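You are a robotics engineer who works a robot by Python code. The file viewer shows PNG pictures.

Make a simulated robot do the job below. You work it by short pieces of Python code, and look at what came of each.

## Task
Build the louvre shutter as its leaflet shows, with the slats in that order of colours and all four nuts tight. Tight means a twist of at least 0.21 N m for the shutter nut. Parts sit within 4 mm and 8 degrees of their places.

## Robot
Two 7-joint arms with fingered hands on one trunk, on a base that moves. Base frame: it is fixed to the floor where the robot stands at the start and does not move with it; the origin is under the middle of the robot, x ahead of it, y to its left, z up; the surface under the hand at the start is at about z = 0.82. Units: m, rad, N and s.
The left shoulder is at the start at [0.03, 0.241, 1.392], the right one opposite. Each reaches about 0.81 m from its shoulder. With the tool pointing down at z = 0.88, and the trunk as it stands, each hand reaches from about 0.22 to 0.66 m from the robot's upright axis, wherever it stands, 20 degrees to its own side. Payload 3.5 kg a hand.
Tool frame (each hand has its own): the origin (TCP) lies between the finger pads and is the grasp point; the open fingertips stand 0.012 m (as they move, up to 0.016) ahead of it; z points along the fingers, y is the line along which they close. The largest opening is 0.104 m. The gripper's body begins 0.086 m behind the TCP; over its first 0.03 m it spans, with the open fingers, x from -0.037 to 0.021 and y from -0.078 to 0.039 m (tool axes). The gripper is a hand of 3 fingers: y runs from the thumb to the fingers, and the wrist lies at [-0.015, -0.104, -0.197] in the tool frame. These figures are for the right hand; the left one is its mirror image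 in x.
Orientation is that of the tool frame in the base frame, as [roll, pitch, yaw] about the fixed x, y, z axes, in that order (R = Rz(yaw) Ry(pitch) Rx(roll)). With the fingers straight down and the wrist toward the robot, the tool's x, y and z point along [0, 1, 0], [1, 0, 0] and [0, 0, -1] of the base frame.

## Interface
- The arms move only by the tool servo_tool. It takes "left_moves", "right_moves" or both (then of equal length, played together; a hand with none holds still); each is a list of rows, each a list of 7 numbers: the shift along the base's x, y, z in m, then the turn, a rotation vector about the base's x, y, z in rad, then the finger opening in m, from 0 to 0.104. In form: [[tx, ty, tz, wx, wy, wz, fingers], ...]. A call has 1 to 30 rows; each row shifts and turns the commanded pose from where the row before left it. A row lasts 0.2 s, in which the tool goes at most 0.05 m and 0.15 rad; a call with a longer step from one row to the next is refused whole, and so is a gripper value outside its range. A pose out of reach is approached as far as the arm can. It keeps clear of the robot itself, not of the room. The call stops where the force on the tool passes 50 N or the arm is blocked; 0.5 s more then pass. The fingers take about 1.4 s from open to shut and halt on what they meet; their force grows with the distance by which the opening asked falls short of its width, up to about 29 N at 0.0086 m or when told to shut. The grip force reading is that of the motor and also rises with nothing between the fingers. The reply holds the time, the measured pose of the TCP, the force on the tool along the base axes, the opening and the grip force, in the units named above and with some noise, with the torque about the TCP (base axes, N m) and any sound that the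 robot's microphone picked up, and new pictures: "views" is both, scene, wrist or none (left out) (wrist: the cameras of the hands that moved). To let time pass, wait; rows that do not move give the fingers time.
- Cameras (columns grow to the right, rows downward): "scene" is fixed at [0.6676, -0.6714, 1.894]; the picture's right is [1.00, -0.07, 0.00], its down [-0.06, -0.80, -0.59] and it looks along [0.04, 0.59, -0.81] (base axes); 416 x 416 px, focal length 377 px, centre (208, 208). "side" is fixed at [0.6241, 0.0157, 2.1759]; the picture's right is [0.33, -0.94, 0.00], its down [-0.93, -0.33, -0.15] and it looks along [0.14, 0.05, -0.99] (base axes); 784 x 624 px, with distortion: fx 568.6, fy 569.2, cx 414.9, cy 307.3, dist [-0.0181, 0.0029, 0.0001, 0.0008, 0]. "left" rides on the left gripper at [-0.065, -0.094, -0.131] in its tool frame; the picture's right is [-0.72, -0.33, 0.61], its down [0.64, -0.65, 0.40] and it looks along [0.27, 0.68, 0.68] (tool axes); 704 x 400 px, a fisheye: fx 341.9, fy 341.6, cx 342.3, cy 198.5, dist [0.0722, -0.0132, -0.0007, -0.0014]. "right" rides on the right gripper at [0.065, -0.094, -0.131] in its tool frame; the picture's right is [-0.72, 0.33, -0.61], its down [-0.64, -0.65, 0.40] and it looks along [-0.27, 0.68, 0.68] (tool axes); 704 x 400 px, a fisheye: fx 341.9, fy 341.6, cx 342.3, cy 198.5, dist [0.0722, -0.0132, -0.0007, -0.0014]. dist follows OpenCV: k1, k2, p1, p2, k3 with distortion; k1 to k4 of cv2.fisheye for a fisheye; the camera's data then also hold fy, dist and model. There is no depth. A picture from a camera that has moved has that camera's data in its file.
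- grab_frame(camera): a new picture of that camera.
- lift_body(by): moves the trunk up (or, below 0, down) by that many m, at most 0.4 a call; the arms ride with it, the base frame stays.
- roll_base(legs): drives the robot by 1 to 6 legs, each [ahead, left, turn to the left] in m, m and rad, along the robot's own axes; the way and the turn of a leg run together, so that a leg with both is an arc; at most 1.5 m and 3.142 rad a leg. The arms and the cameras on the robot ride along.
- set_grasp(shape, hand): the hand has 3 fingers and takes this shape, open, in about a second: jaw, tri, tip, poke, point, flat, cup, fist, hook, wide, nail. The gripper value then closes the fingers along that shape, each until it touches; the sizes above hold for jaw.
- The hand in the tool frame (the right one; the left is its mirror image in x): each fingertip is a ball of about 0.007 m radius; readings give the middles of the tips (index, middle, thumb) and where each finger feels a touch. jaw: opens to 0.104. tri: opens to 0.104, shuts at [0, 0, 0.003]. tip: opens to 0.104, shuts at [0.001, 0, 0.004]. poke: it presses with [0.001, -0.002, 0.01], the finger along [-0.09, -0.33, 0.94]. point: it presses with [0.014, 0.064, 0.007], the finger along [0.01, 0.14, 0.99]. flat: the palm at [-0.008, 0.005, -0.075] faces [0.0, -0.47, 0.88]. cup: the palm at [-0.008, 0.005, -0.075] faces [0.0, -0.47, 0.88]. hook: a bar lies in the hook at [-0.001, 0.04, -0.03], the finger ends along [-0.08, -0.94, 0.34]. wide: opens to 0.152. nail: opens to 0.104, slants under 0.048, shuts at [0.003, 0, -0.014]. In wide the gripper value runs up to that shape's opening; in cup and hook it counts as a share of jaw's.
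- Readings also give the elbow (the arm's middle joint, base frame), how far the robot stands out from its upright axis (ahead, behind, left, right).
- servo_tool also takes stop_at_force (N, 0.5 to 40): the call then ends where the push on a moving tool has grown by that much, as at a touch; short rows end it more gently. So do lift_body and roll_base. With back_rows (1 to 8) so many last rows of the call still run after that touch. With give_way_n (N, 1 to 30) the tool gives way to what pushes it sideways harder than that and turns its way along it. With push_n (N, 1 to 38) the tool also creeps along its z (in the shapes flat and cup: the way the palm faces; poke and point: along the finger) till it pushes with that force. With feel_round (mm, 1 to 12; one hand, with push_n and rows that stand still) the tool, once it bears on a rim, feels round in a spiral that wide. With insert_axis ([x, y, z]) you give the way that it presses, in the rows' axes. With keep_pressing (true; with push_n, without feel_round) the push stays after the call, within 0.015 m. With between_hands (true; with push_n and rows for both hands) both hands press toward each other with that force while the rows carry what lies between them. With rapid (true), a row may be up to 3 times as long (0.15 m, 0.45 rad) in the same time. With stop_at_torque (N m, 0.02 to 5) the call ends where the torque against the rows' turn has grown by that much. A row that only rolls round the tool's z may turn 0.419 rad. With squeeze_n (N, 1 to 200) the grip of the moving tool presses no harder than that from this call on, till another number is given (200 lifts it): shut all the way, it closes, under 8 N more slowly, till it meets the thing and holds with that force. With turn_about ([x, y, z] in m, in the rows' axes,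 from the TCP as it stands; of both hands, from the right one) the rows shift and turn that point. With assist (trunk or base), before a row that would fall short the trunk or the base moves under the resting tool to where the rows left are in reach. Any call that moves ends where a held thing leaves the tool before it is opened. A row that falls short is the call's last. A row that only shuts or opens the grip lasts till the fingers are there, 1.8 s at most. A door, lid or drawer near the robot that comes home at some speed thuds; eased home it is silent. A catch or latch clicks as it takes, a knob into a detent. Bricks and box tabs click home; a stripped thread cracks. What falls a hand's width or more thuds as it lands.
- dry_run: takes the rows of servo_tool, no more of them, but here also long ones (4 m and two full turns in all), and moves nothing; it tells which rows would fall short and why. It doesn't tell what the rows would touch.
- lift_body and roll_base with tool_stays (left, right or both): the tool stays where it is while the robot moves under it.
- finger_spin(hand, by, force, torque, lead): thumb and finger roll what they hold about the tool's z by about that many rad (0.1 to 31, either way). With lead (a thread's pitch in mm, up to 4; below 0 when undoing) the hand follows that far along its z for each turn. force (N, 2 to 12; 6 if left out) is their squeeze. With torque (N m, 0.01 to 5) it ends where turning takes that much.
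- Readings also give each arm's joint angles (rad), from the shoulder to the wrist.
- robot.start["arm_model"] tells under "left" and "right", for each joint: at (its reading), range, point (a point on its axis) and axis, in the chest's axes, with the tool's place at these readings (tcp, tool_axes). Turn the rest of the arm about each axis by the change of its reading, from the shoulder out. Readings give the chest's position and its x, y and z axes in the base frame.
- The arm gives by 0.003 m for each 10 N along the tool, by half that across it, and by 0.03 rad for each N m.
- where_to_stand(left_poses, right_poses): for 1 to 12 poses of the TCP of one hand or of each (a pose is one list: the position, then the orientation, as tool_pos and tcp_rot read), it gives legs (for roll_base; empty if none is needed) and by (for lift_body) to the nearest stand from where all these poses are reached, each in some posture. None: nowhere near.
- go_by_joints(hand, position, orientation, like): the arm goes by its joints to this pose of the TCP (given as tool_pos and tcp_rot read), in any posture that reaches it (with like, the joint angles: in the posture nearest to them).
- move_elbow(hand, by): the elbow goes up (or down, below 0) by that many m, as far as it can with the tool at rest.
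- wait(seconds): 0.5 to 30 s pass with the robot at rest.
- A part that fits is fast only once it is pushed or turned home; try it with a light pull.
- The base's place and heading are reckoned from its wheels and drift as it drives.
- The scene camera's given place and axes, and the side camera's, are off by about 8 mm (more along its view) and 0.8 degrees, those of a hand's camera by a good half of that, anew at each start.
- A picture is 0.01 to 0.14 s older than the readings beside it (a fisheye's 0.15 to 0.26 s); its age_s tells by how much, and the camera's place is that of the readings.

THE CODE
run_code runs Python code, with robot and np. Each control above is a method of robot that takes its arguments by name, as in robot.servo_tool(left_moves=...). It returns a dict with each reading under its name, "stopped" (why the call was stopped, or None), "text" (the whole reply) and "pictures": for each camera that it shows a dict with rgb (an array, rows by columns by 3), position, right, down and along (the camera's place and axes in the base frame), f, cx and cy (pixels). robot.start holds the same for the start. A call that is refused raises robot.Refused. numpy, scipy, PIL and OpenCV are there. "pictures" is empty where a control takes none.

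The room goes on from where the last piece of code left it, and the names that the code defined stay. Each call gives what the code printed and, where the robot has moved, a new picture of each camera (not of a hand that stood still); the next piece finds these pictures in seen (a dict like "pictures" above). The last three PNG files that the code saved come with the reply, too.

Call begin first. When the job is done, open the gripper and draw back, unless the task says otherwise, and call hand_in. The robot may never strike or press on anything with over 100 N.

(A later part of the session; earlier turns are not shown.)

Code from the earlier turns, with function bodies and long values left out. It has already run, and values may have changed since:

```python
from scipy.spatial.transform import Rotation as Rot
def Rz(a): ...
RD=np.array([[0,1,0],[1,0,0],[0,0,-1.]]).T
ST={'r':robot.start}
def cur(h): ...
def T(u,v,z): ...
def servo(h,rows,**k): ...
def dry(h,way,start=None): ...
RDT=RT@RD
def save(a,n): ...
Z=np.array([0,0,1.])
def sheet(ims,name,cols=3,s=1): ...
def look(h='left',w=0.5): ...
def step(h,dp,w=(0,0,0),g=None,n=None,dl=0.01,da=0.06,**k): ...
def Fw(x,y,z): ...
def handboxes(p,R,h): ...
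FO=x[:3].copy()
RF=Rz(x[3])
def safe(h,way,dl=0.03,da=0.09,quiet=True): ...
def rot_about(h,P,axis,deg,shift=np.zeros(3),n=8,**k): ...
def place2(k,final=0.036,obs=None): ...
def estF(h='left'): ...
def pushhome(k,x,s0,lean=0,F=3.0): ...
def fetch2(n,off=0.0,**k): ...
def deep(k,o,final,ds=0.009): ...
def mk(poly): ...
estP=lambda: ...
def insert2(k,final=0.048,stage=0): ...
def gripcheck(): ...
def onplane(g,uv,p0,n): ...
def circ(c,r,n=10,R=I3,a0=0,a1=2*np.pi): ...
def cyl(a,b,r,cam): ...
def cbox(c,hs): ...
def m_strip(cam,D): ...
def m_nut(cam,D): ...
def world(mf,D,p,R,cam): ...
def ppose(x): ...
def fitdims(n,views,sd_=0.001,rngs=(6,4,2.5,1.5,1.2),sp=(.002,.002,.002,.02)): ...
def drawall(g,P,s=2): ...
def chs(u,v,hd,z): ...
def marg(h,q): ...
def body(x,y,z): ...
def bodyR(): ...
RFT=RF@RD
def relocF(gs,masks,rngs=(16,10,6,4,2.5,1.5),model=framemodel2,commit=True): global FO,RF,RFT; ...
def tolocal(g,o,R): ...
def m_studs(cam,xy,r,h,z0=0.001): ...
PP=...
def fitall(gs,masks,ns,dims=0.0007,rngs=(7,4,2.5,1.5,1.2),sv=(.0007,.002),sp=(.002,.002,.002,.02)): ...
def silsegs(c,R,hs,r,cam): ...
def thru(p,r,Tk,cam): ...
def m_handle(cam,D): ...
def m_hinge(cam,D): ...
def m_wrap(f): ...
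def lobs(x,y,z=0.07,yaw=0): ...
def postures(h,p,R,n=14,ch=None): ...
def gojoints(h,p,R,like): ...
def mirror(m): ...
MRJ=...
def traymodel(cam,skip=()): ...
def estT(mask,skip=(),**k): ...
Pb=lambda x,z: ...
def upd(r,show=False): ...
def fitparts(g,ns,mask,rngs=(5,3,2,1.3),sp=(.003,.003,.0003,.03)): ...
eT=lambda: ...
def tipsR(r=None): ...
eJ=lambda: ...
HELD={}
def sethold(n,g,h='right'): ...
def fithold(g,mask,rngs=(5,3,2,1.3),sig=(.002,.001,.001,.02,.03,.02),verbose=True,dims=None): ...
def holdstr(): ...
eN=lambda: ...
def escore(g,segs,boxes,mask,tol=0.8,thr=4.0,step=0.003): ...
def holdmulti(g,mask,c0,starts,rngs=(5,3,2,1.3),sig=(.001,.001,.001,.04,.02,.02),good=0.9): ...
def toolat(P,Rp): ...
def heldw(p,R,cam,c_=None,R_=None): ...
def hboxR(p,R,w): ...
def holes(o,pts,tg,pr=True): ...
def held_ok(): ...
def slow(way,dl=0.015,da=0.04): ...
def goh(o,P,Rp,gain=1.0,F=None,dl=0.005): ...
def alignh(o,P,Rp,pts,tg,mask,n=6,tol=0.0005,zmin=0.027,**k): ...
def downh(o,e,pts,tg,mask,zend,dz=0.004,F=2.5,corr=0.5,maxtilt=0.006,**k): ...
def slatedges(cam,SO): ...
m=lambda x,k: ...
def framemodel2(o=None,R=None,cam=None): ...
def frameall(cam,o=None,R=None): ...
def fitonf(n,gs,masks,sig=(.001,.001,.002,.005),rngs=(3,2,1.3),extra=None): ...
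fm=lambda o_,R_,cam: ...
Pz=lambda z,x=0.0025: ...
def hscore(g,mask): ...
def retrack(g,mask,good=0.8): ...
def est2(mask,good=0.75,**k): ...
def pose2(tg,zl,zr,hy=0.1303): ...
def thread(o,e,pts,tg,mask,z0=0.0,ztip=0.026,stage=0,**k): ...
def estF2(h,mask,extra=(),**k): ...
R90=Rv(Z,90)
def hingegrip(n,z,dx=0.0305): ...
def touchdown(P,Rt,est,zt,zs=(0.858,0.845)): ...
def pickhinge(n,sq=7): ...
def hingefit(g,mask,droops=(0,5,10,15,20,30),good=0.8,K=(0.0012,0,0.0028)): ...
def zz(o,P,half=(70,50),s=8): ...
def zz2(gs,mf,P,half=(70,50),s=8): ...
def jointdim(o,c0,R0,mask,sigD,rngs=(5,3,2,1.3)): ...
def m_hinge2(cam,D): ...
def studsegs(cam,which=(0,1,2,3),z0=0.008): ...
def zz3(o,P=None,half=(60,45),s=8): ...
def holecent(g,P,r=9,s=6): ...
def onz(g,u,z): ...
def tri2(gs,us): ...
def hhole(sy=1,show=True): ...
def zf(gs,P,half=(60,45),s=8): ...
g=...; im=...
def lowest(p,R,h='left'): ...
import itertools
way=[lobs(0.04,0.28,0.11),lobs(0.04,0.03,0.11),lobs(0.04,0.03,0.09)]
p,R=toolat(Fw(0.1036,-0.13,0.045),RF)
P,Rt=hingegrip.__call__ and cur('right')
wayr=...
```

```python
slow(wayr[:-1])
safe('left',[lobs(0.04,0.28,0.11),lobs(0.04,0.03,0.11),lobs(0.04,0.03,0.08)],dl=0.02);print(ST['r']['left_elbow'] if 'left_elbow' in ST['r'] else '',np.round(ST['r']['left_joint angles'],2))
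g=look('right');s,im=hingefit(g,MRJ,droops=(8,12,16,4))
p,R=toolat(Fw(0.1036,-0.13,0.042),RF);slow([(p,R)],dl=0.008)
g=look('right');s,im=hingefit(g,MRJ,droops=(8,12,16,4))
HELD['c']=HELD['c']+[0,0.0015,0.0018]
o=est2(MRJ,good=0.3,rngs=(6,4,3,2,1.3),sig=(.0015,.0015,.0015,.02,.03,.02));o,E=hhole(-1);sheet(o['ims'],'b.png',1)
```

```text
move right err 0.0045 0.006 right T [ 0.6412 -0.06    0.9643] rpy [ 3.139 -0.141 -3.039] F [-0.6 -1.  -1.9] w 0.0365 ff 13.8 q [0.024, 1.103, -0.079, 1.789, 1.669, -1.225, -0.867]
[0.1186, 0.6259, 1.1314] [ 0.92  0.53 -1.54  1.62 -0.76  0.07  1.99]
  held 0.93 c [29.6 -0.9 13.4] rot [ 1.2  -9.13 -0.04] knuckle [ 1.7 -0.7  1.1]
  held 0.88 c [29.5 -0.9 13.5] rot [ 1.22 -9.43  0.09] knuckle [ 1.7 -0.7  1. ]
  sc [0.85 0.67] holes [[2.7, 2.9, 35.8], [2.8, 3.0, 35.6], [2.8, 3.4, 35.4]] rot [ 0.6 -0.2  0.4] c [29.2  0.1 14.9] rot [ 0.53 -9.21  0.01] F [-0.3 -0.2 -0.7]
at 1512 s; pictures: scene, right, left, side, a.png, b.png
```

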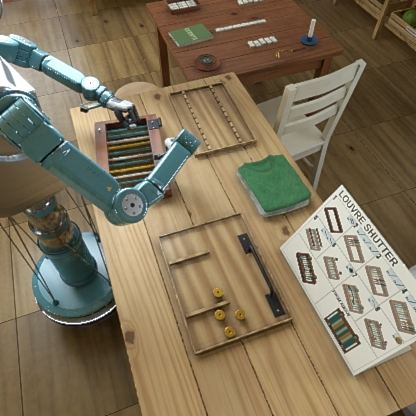

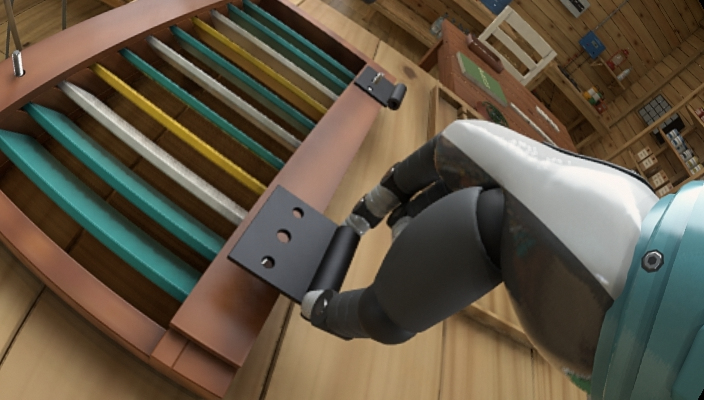

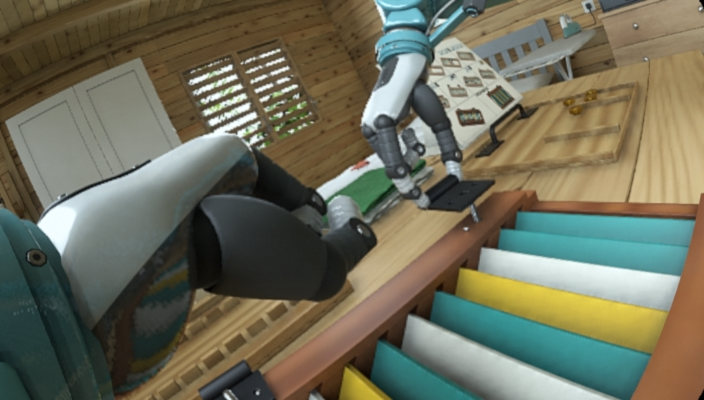

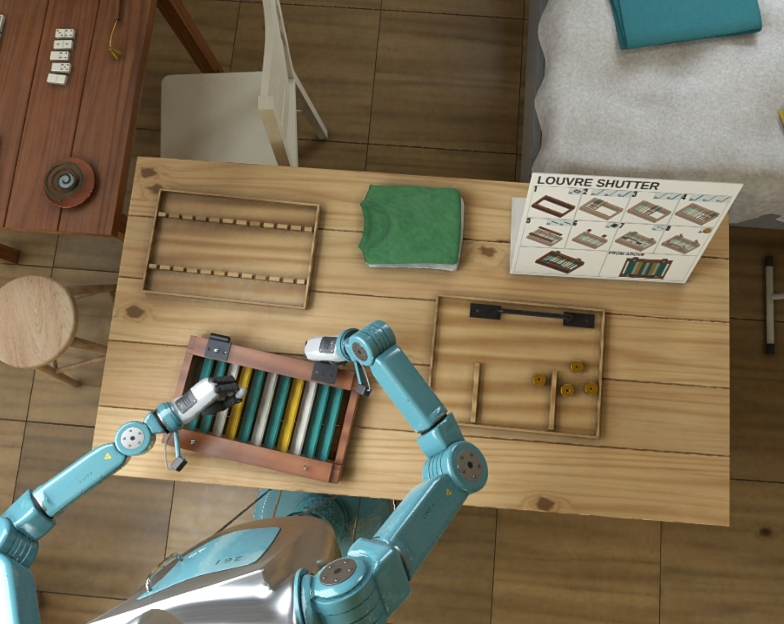

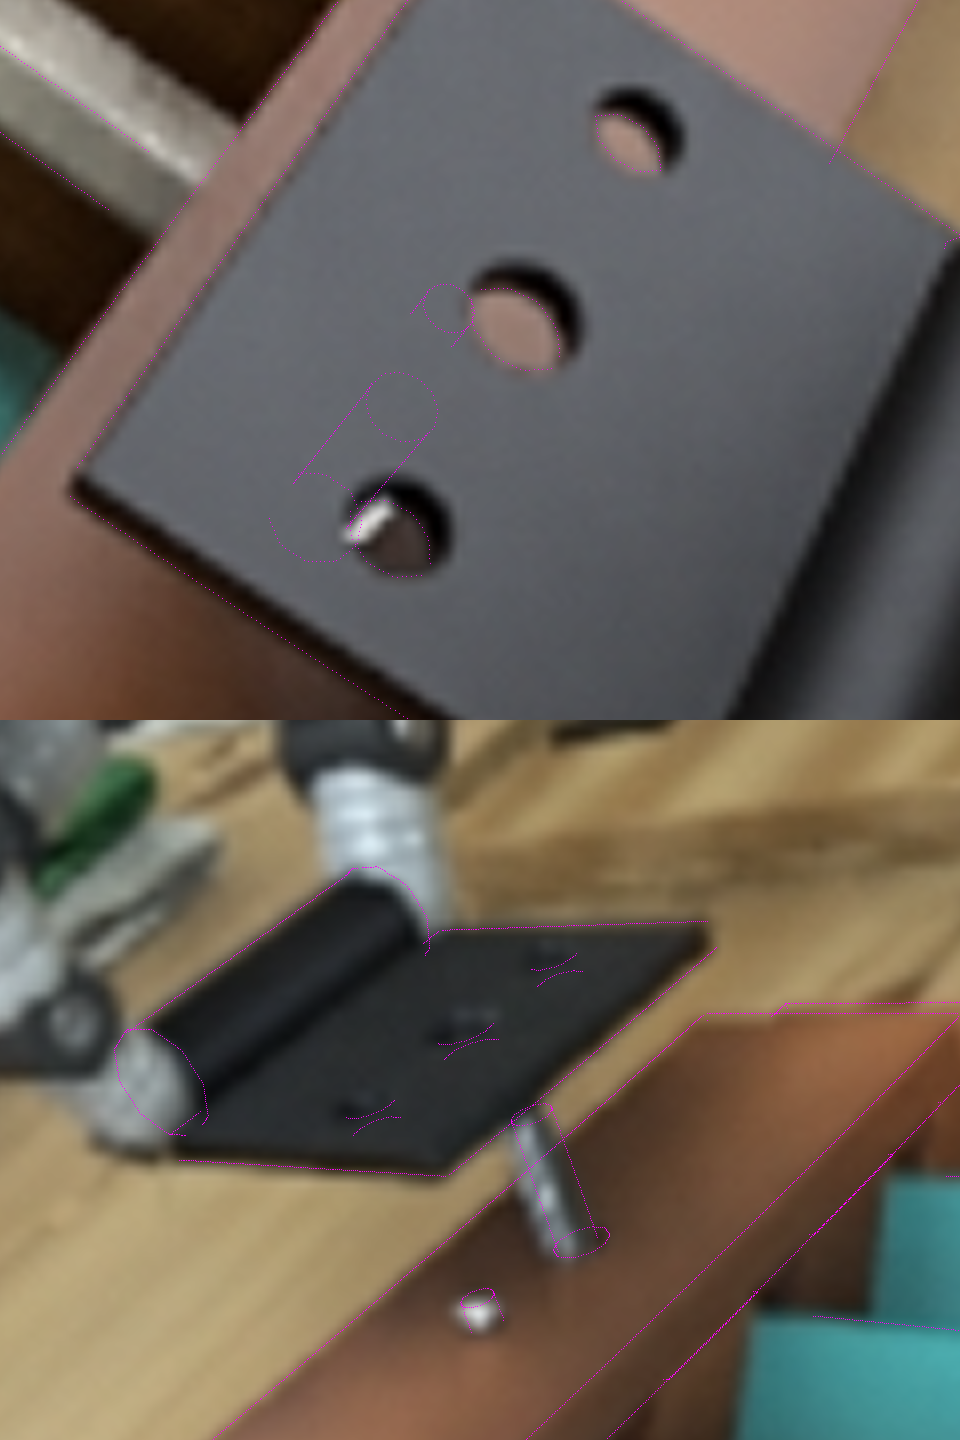

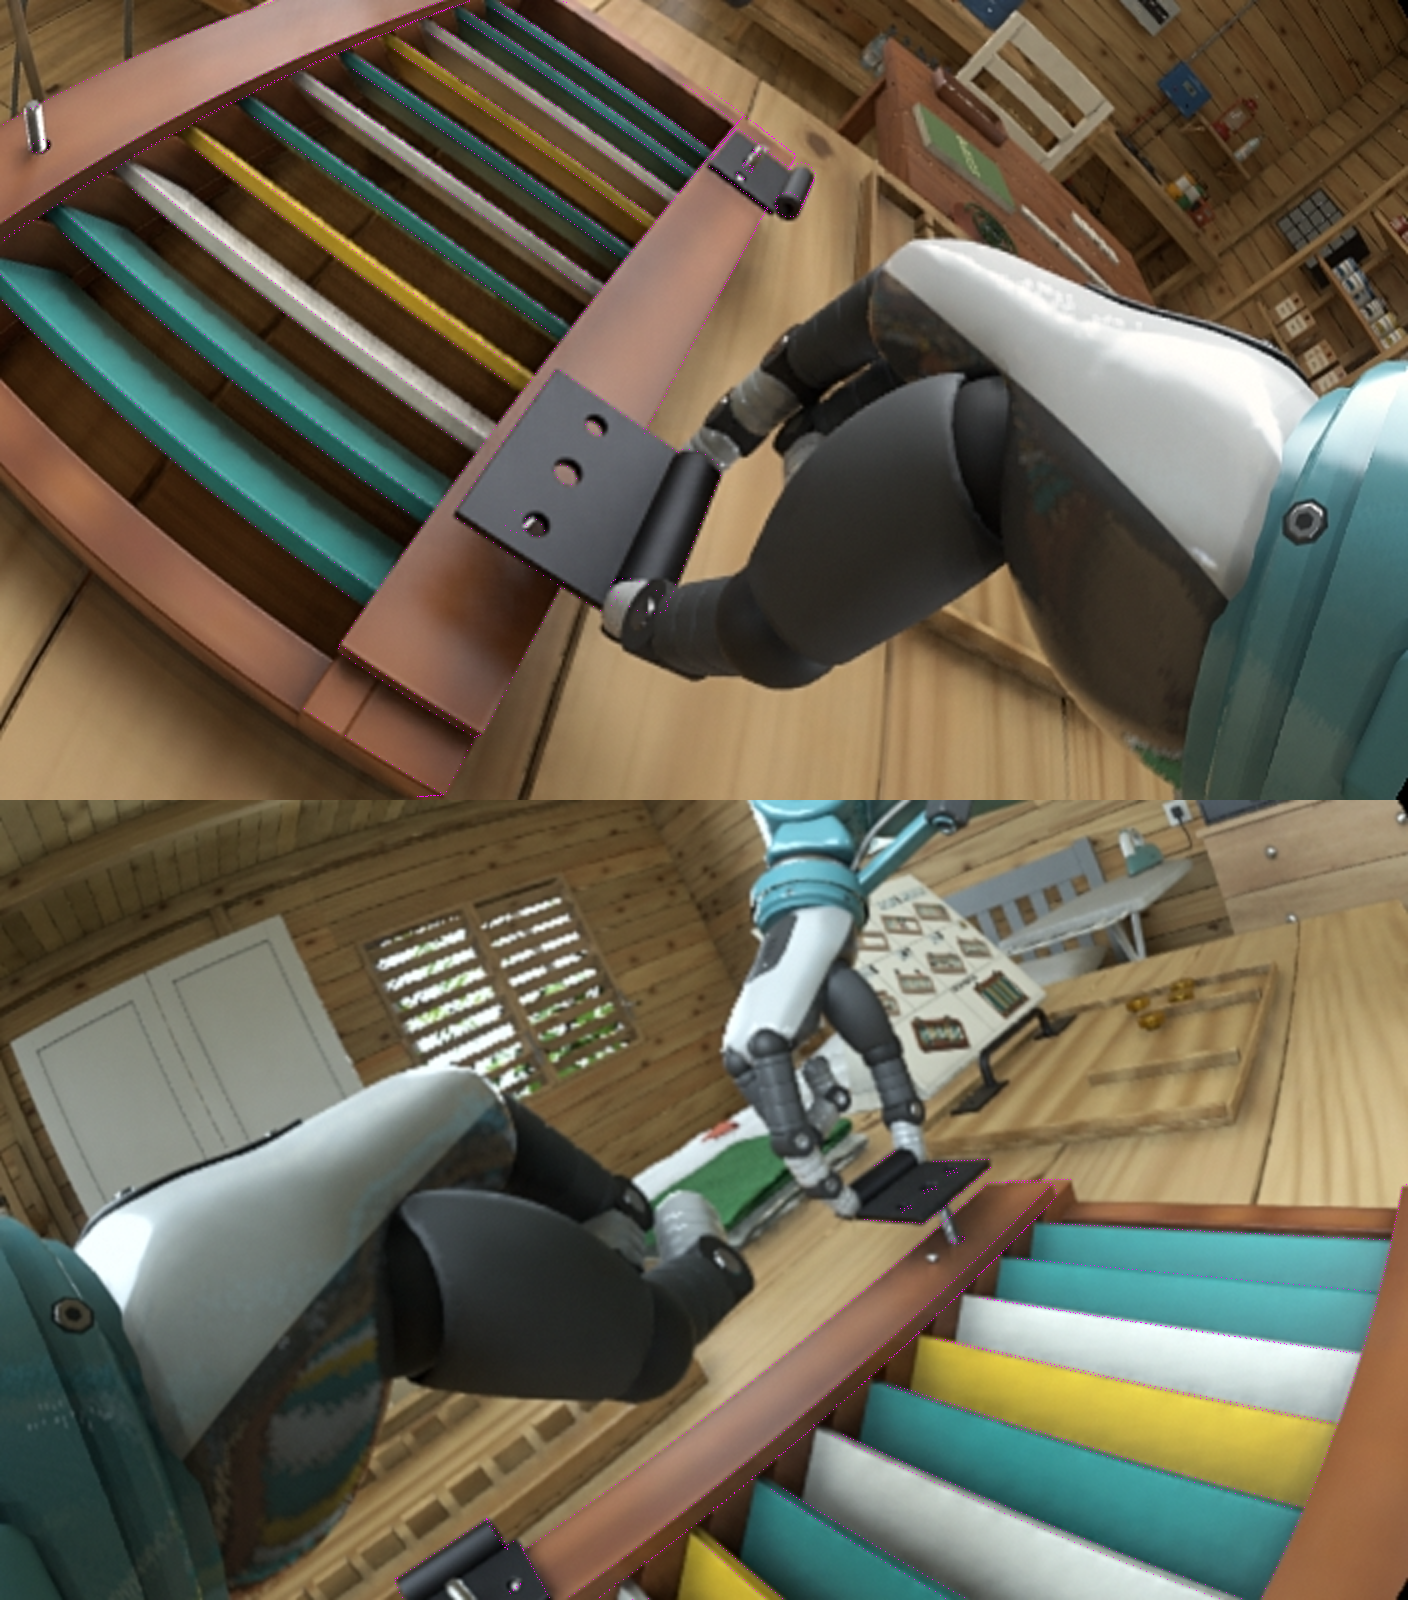

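```python
def hgo(E,z,gain=1.0,off=(0.0003,0)):
    lat=(np.array(off)-(E[0,:2]+E[2,:2])/2)*gain
    r=step('right',RF@np.r_[lat,z-E[1,2]],dl=0.0015,stop_at_force=2.5);print(r['stopped']) if r['stopped'] else None
    return r
for i in range(5):
    hgo(E,0.029,1 if i==0 else 0.7);o,E=hhole(-1)
    if np.linalg.norm((E[0,:2]+E[2,:2])/2-[0.0003,0])<0.0006: break
hgo(E,0.0245,0.5);o,E=hhole(-1)
hgo(E,0.0205,0.5);o,E=hhole(-1)
```

```text
sc [0.82 0.74] holes [[0.4, 0.8, 29.5], [0.5, 1.3, 29.3], [0.7, 1.3, 29.1]] rot [ 0.6 -0.2  0.4] c [29.3 -0.  14.8] rot [ 0.56 -9.2   0.07] F [ 0.4  0.2 -1. ]
  sc [0.78 0.68] holes [[0.2, -0.4, 28.9], [0.3, -0.1, 28.7], [0.4, 0.0, 28.5]] rot [ 0.6 -0.3  0.3] c [29.3  0.  14.9] rot [ 0.55 -9.29  0.1 ] F [ 0.4 -0.2 -1.2]
  sc [0.76 0.59] holes [[-0.4, -0.5, 24.6], [-0.1, -0.4, 24.5], [0.1, -0.1, 24.4]] rot [ 0.4 -0.4  0.6] c [29.1 -0.3 14.7] rot [ 0.77 -9.46 -0.19] F [ 0.1 -0.1 -1. ]
  sc [0.77 0.78] holes [[-0.2, -0.4, 21.2], [0.1, -0.1, 21.1], [0.2, -0.0, 20.9]] rot [ 0.5 -0.7  0.6] c [29.2 -0.3 14.7] rot [ 0.7  -9.81 -0.23] F [-0.1 -0.1 -0.6]
at 1518 s; pictures: scene, right, side, a.png
```

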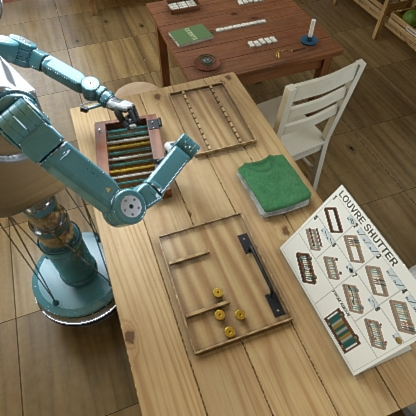

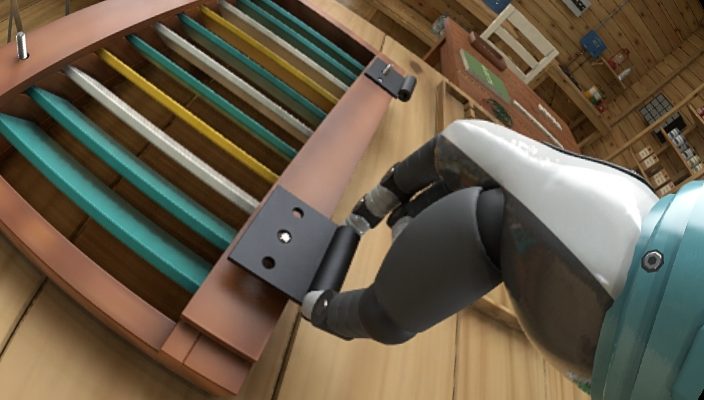

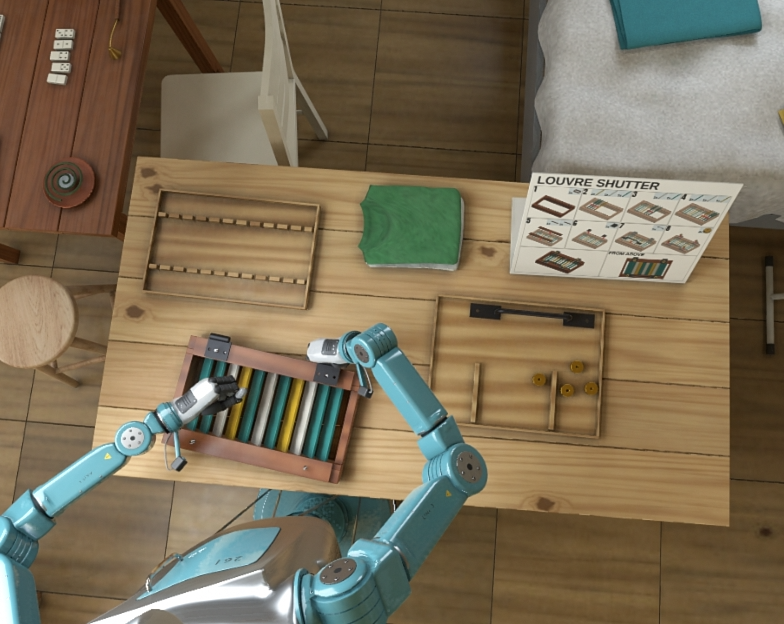

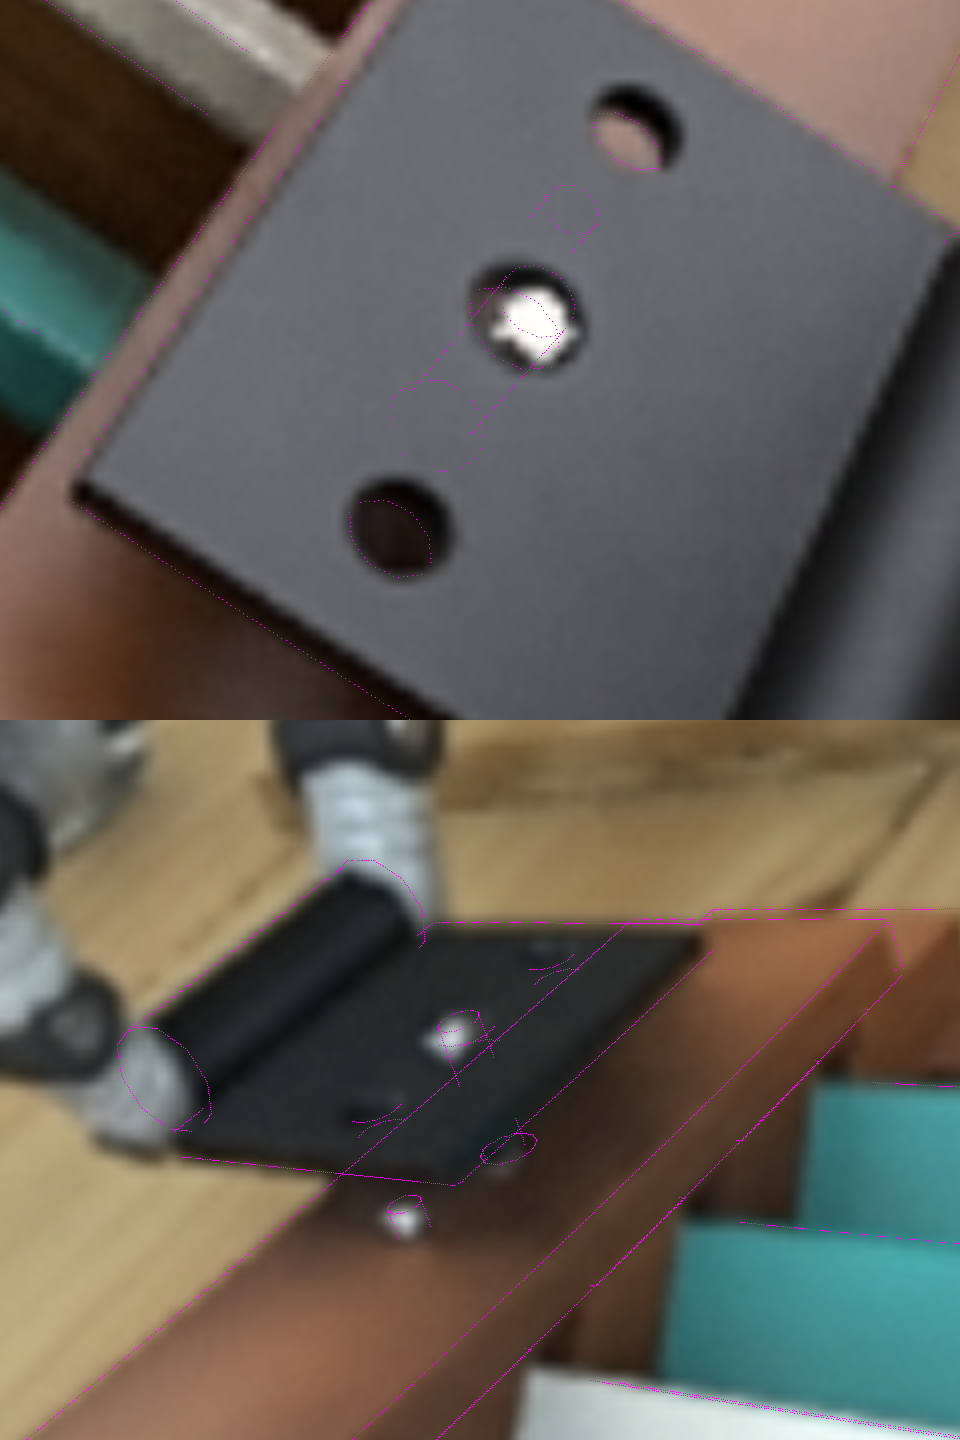

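```python
for z in (0.017,0.0135,0.0105,0.008):
    E[0,1]=E[2,1] if z<0.013 else E[0,1]
    r=hgo(E,z,0.5);o,E=hhole(-1)
    if r['stopped'] or abs(E[0,2]-E[2,2])>0.0015: break
```

```text
sc [0.78 0.77] holes [[-0.1, -0.4, 17.1], [0.4, 0.4, 16.9], [0.4, -0.1, 16.8]] rot [ 0.6 -0.5  0.7] c [29.1 -0.2 14.8] rot [ 0.64 -9.53 -0.3 ] F [-0.1  0.3 -1.3]
  sc [0.75 0.65] holes [[0.5, -0.5, 13.9], [1.0, 0.9, 13.7], [1.1, -0.3, 13.5]] rot [ 0.6 -0.3  1. ] c [29.  -0.4 14.6] rot [ 0.64 -9.32 -0.55] F [ 0.1 -0.2 -0.9]
  sc [0.68 0.7 ] holes [[-0.3, -0.5, 10.9], [0.4, 1.0, 10.7], [0.3, -0.1, 10.5]] rot [ 0.7 -0.2  1.1] c [29.1 -0.4 14.6] rot [ 0.61 -9.28 -0.63] F [-0.1 -0.1 -1.2]
  sc [0.63 0.68] holes [[-0.5, -0.1, 10.9], [0.5, 1.3, 10.6], [0.6, 0.2, 10.4]] rot [0.7 3.9 1.9] c [29.6 -0.8 12.8] rot [ 0.6  -5.12 -1.36] F [ 0.2 -1.5 -0.2]
at 1524 s; pictures: scene, right, side, a.png
```

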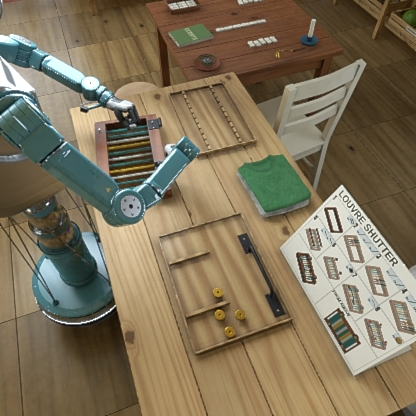

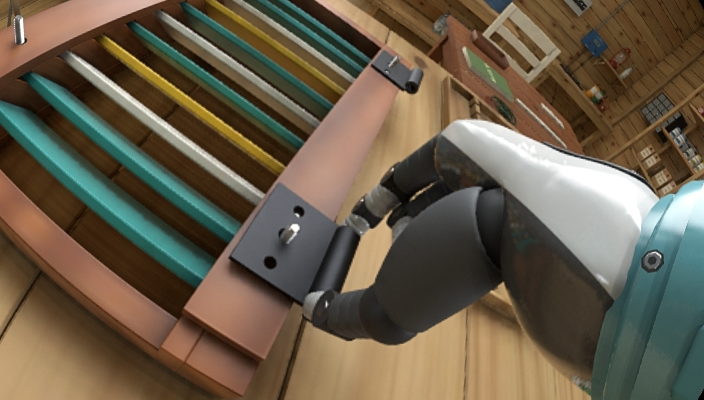

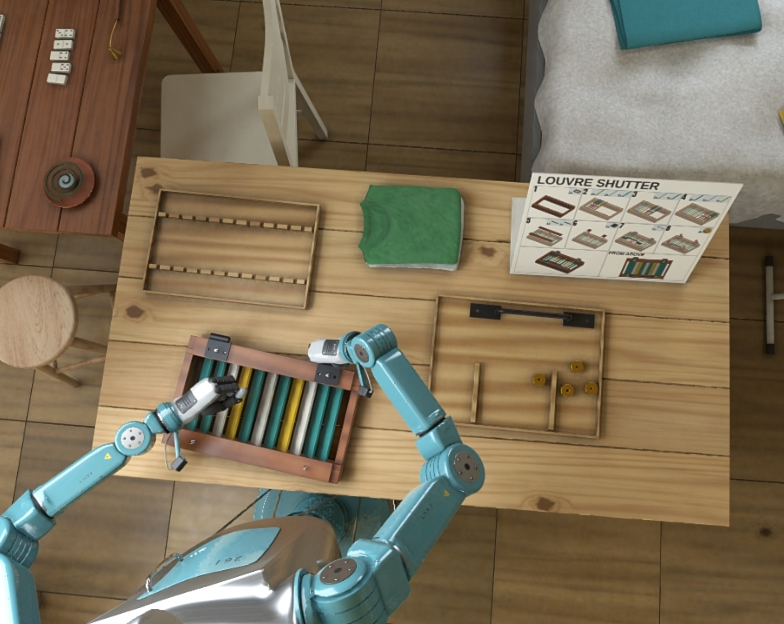

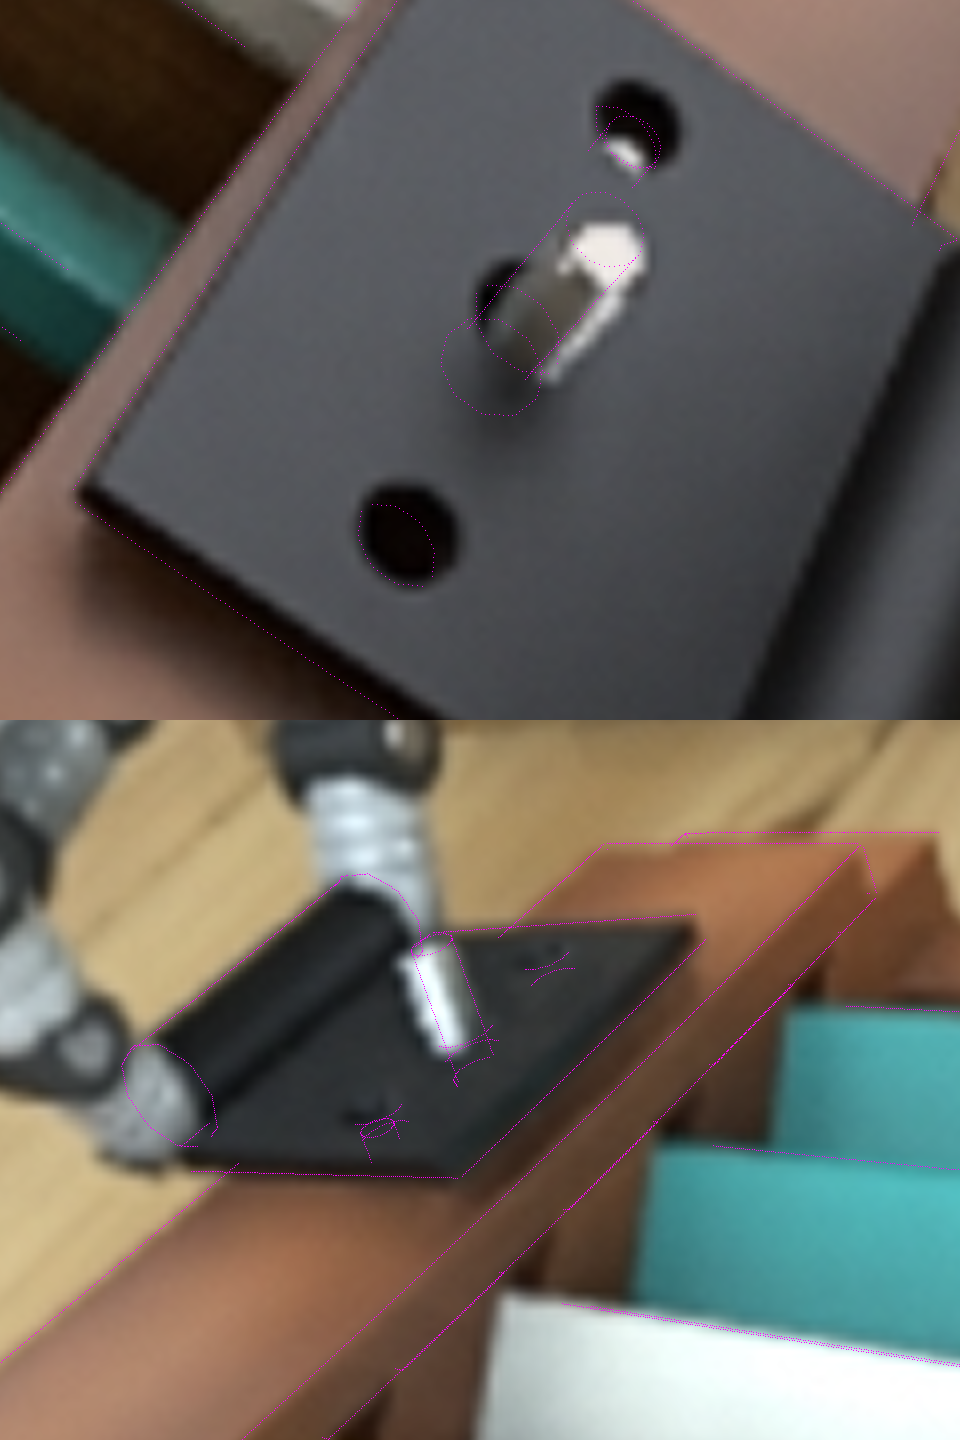

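```python
step('right',[0,0,0.002],dl=0.001)
rot_about('right',Fw(0.104,-0.130,0.012),Z,-2.0,RF@np.array([0.0005,-0.0006,0]),n=3,stop_at_force=3)
o,E=hhole(-1)
step('right',[0,0,-0.002],dl=0.001,stop_at_force=2.5);o,E=hhole(-1)
```

```text
sc [0.6  0.75] holes [[0.6, -0.1, 10.9], [0.5, 1.2, 10.7], [-0.6, 0.3, 10.5]] rot [ 0.7  1.8 -1.9] c [29.7 -0.2 13.9] rot [ 0.55 -7.56  0.24] F [ 0.7 -1.2 -0.4]
  sc [0.69 0.62] holes [[0.7, -0.0, 10.9], [0.6, 1.8, 10.7], [-0.2, 0.3, 10.5]] rot [ 0.7  5.3 -1.6] c [30.4 -0.4 12.2] rot [ 0.52 -4.03  0.07] F [ 1.1 -2.2  0.4]
at 1527 s; pictures: scene, side, a.png
```

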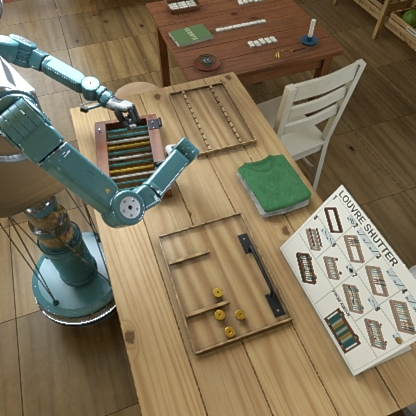

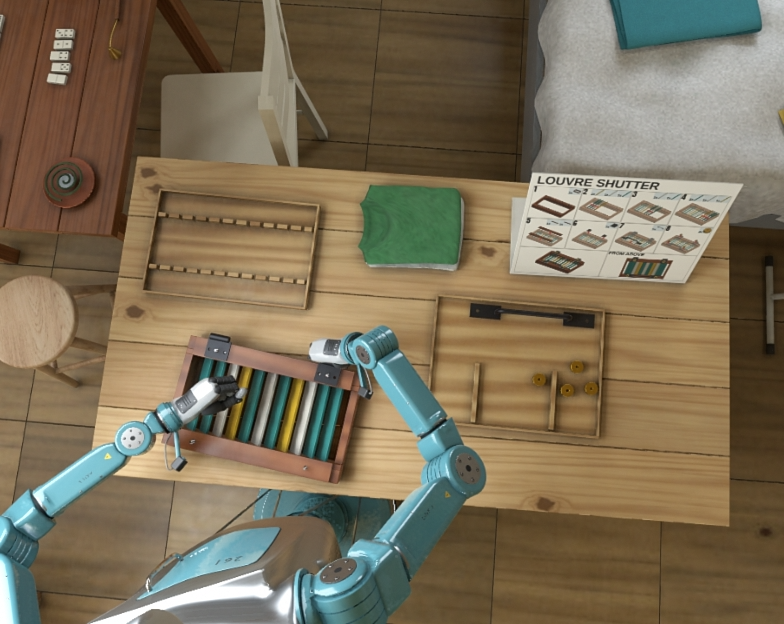

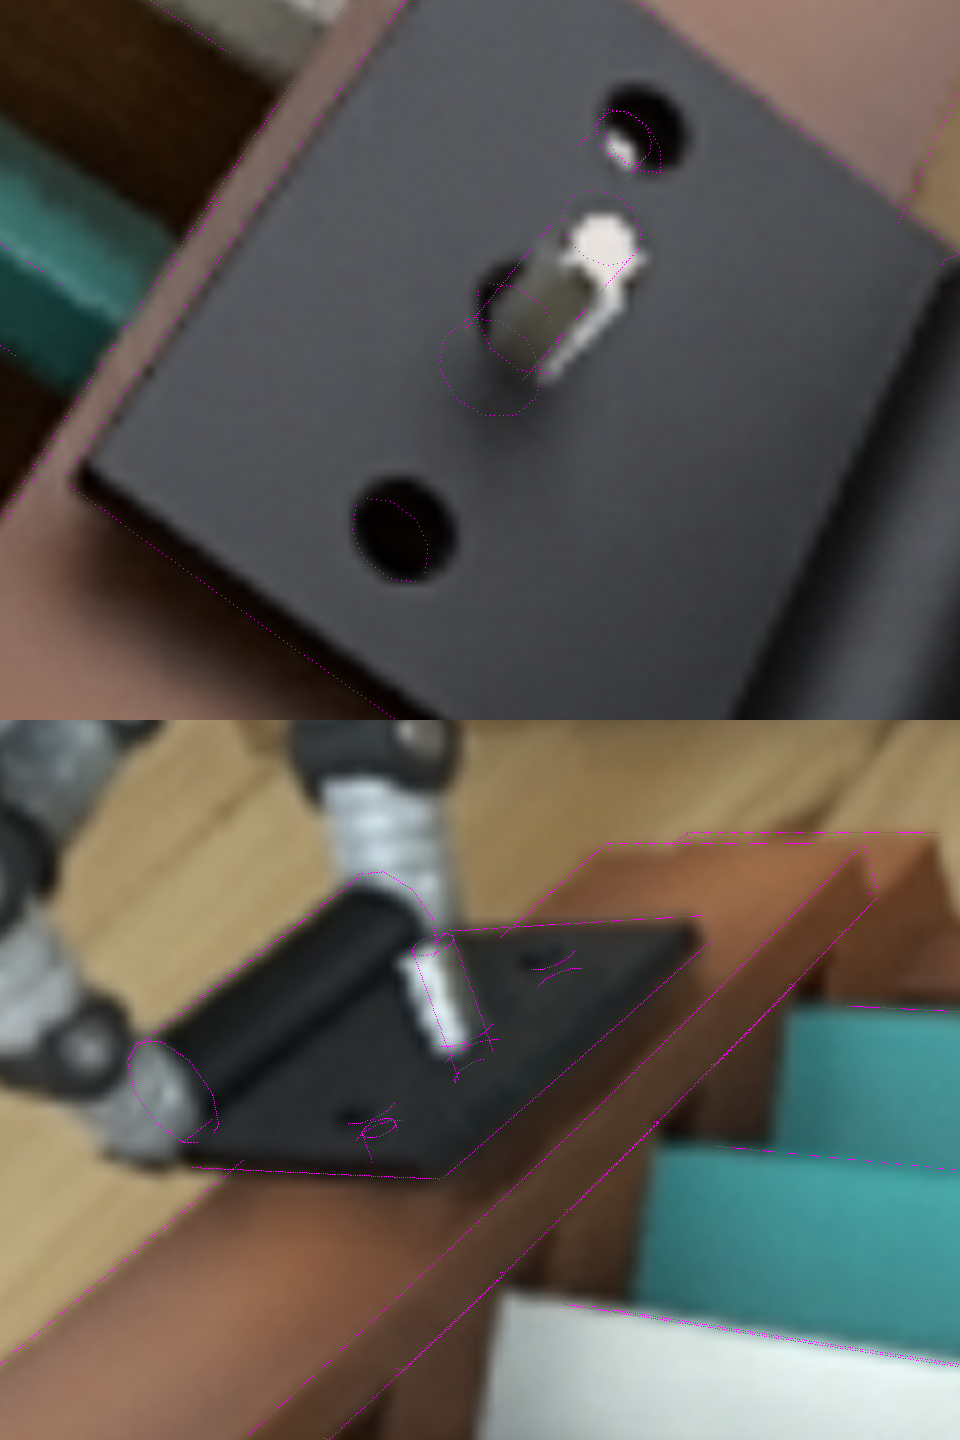

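```python
step('right',[0,0,0.002],dl=0.001)
rot_about('right',Fw(0.104,-0.130,0.012),Z,1.0,RF@np.array([0.0005,-0.0018,0]),n=3,stop_at_force=3)
o,E=hhole(-1)
```

```text
sc [0.44 0.56] holes [[0.5, -2.6, 11.8], [0.8, 0.2, 11.8], [-0.5, -2.3, 11.9]] rot [-0.1  5.6 -1.6] c [30.1  0.5 12.6] rot [ 1.46 -3.6   0.57] F [-0.3 -0.1 -1.1]
at 1529 s; pictures: scene, side, a.png
```

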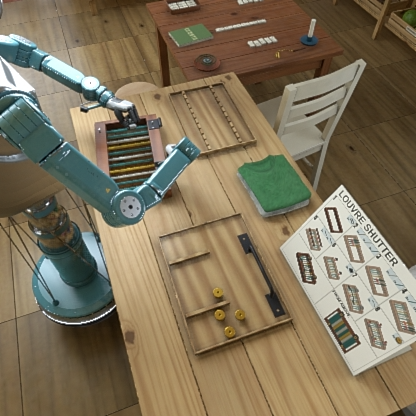

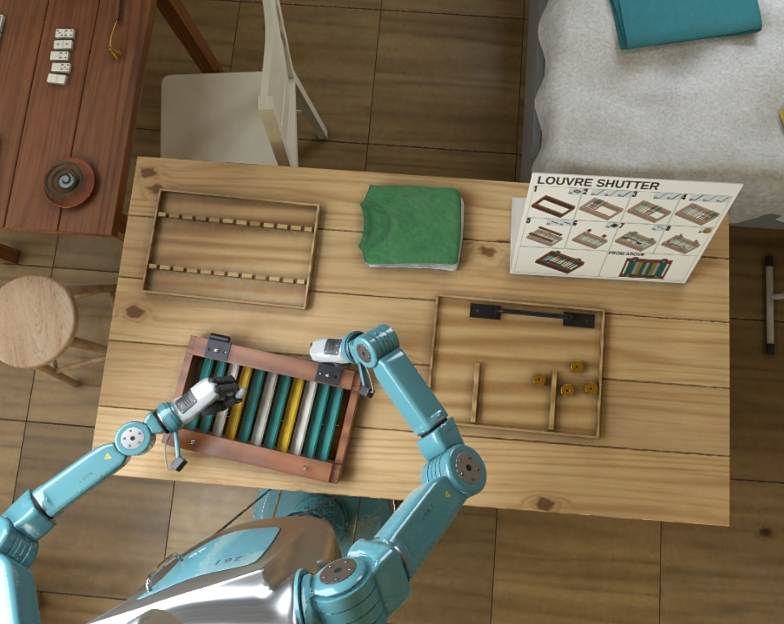

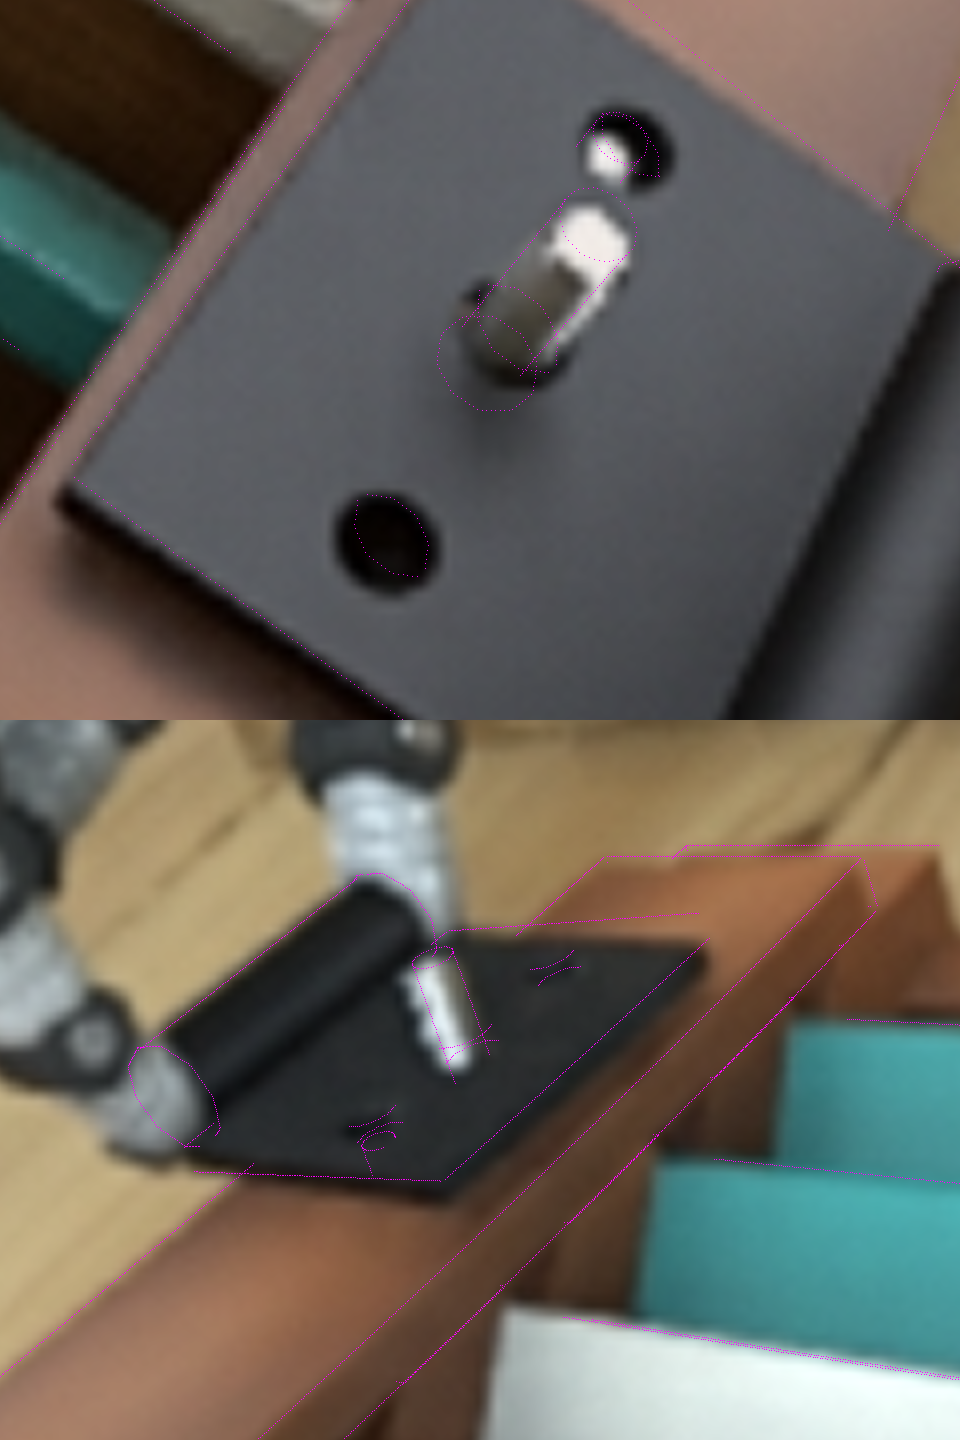

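```python
HELD['c']=np.array([0.0291,-0.0003,0.0147]);HELD['R']=Rot.from_rotvec(np.radians([0.6,-9.3,0])).as_matrix()@HELD['R0']
rot_about('right',Fw(0.104,-0.130,0.012),Z,0.8,np.zeros(3),n=2,stop_at_force=3)
r=step('right',[0,0,-0.0025],dl=0.001,stop_at_force=2.5);print(r['stopped']);o,E=hhole(-1)
```

```text
None
  sc [0.84 0.72] holes [[0.4, -3.3, 8.2], [1.0, 0.0, 7.9], [-0.3, -0.4, 7.7]] rot [ 0.9  1.2 -0.7] c [29.7 -0.2 14. ] rot [ 0.4  -7.83  0.43] F [ 0.2 -0.1 -0.1]
at 1531 s; pictures: scene, side, a.png
```

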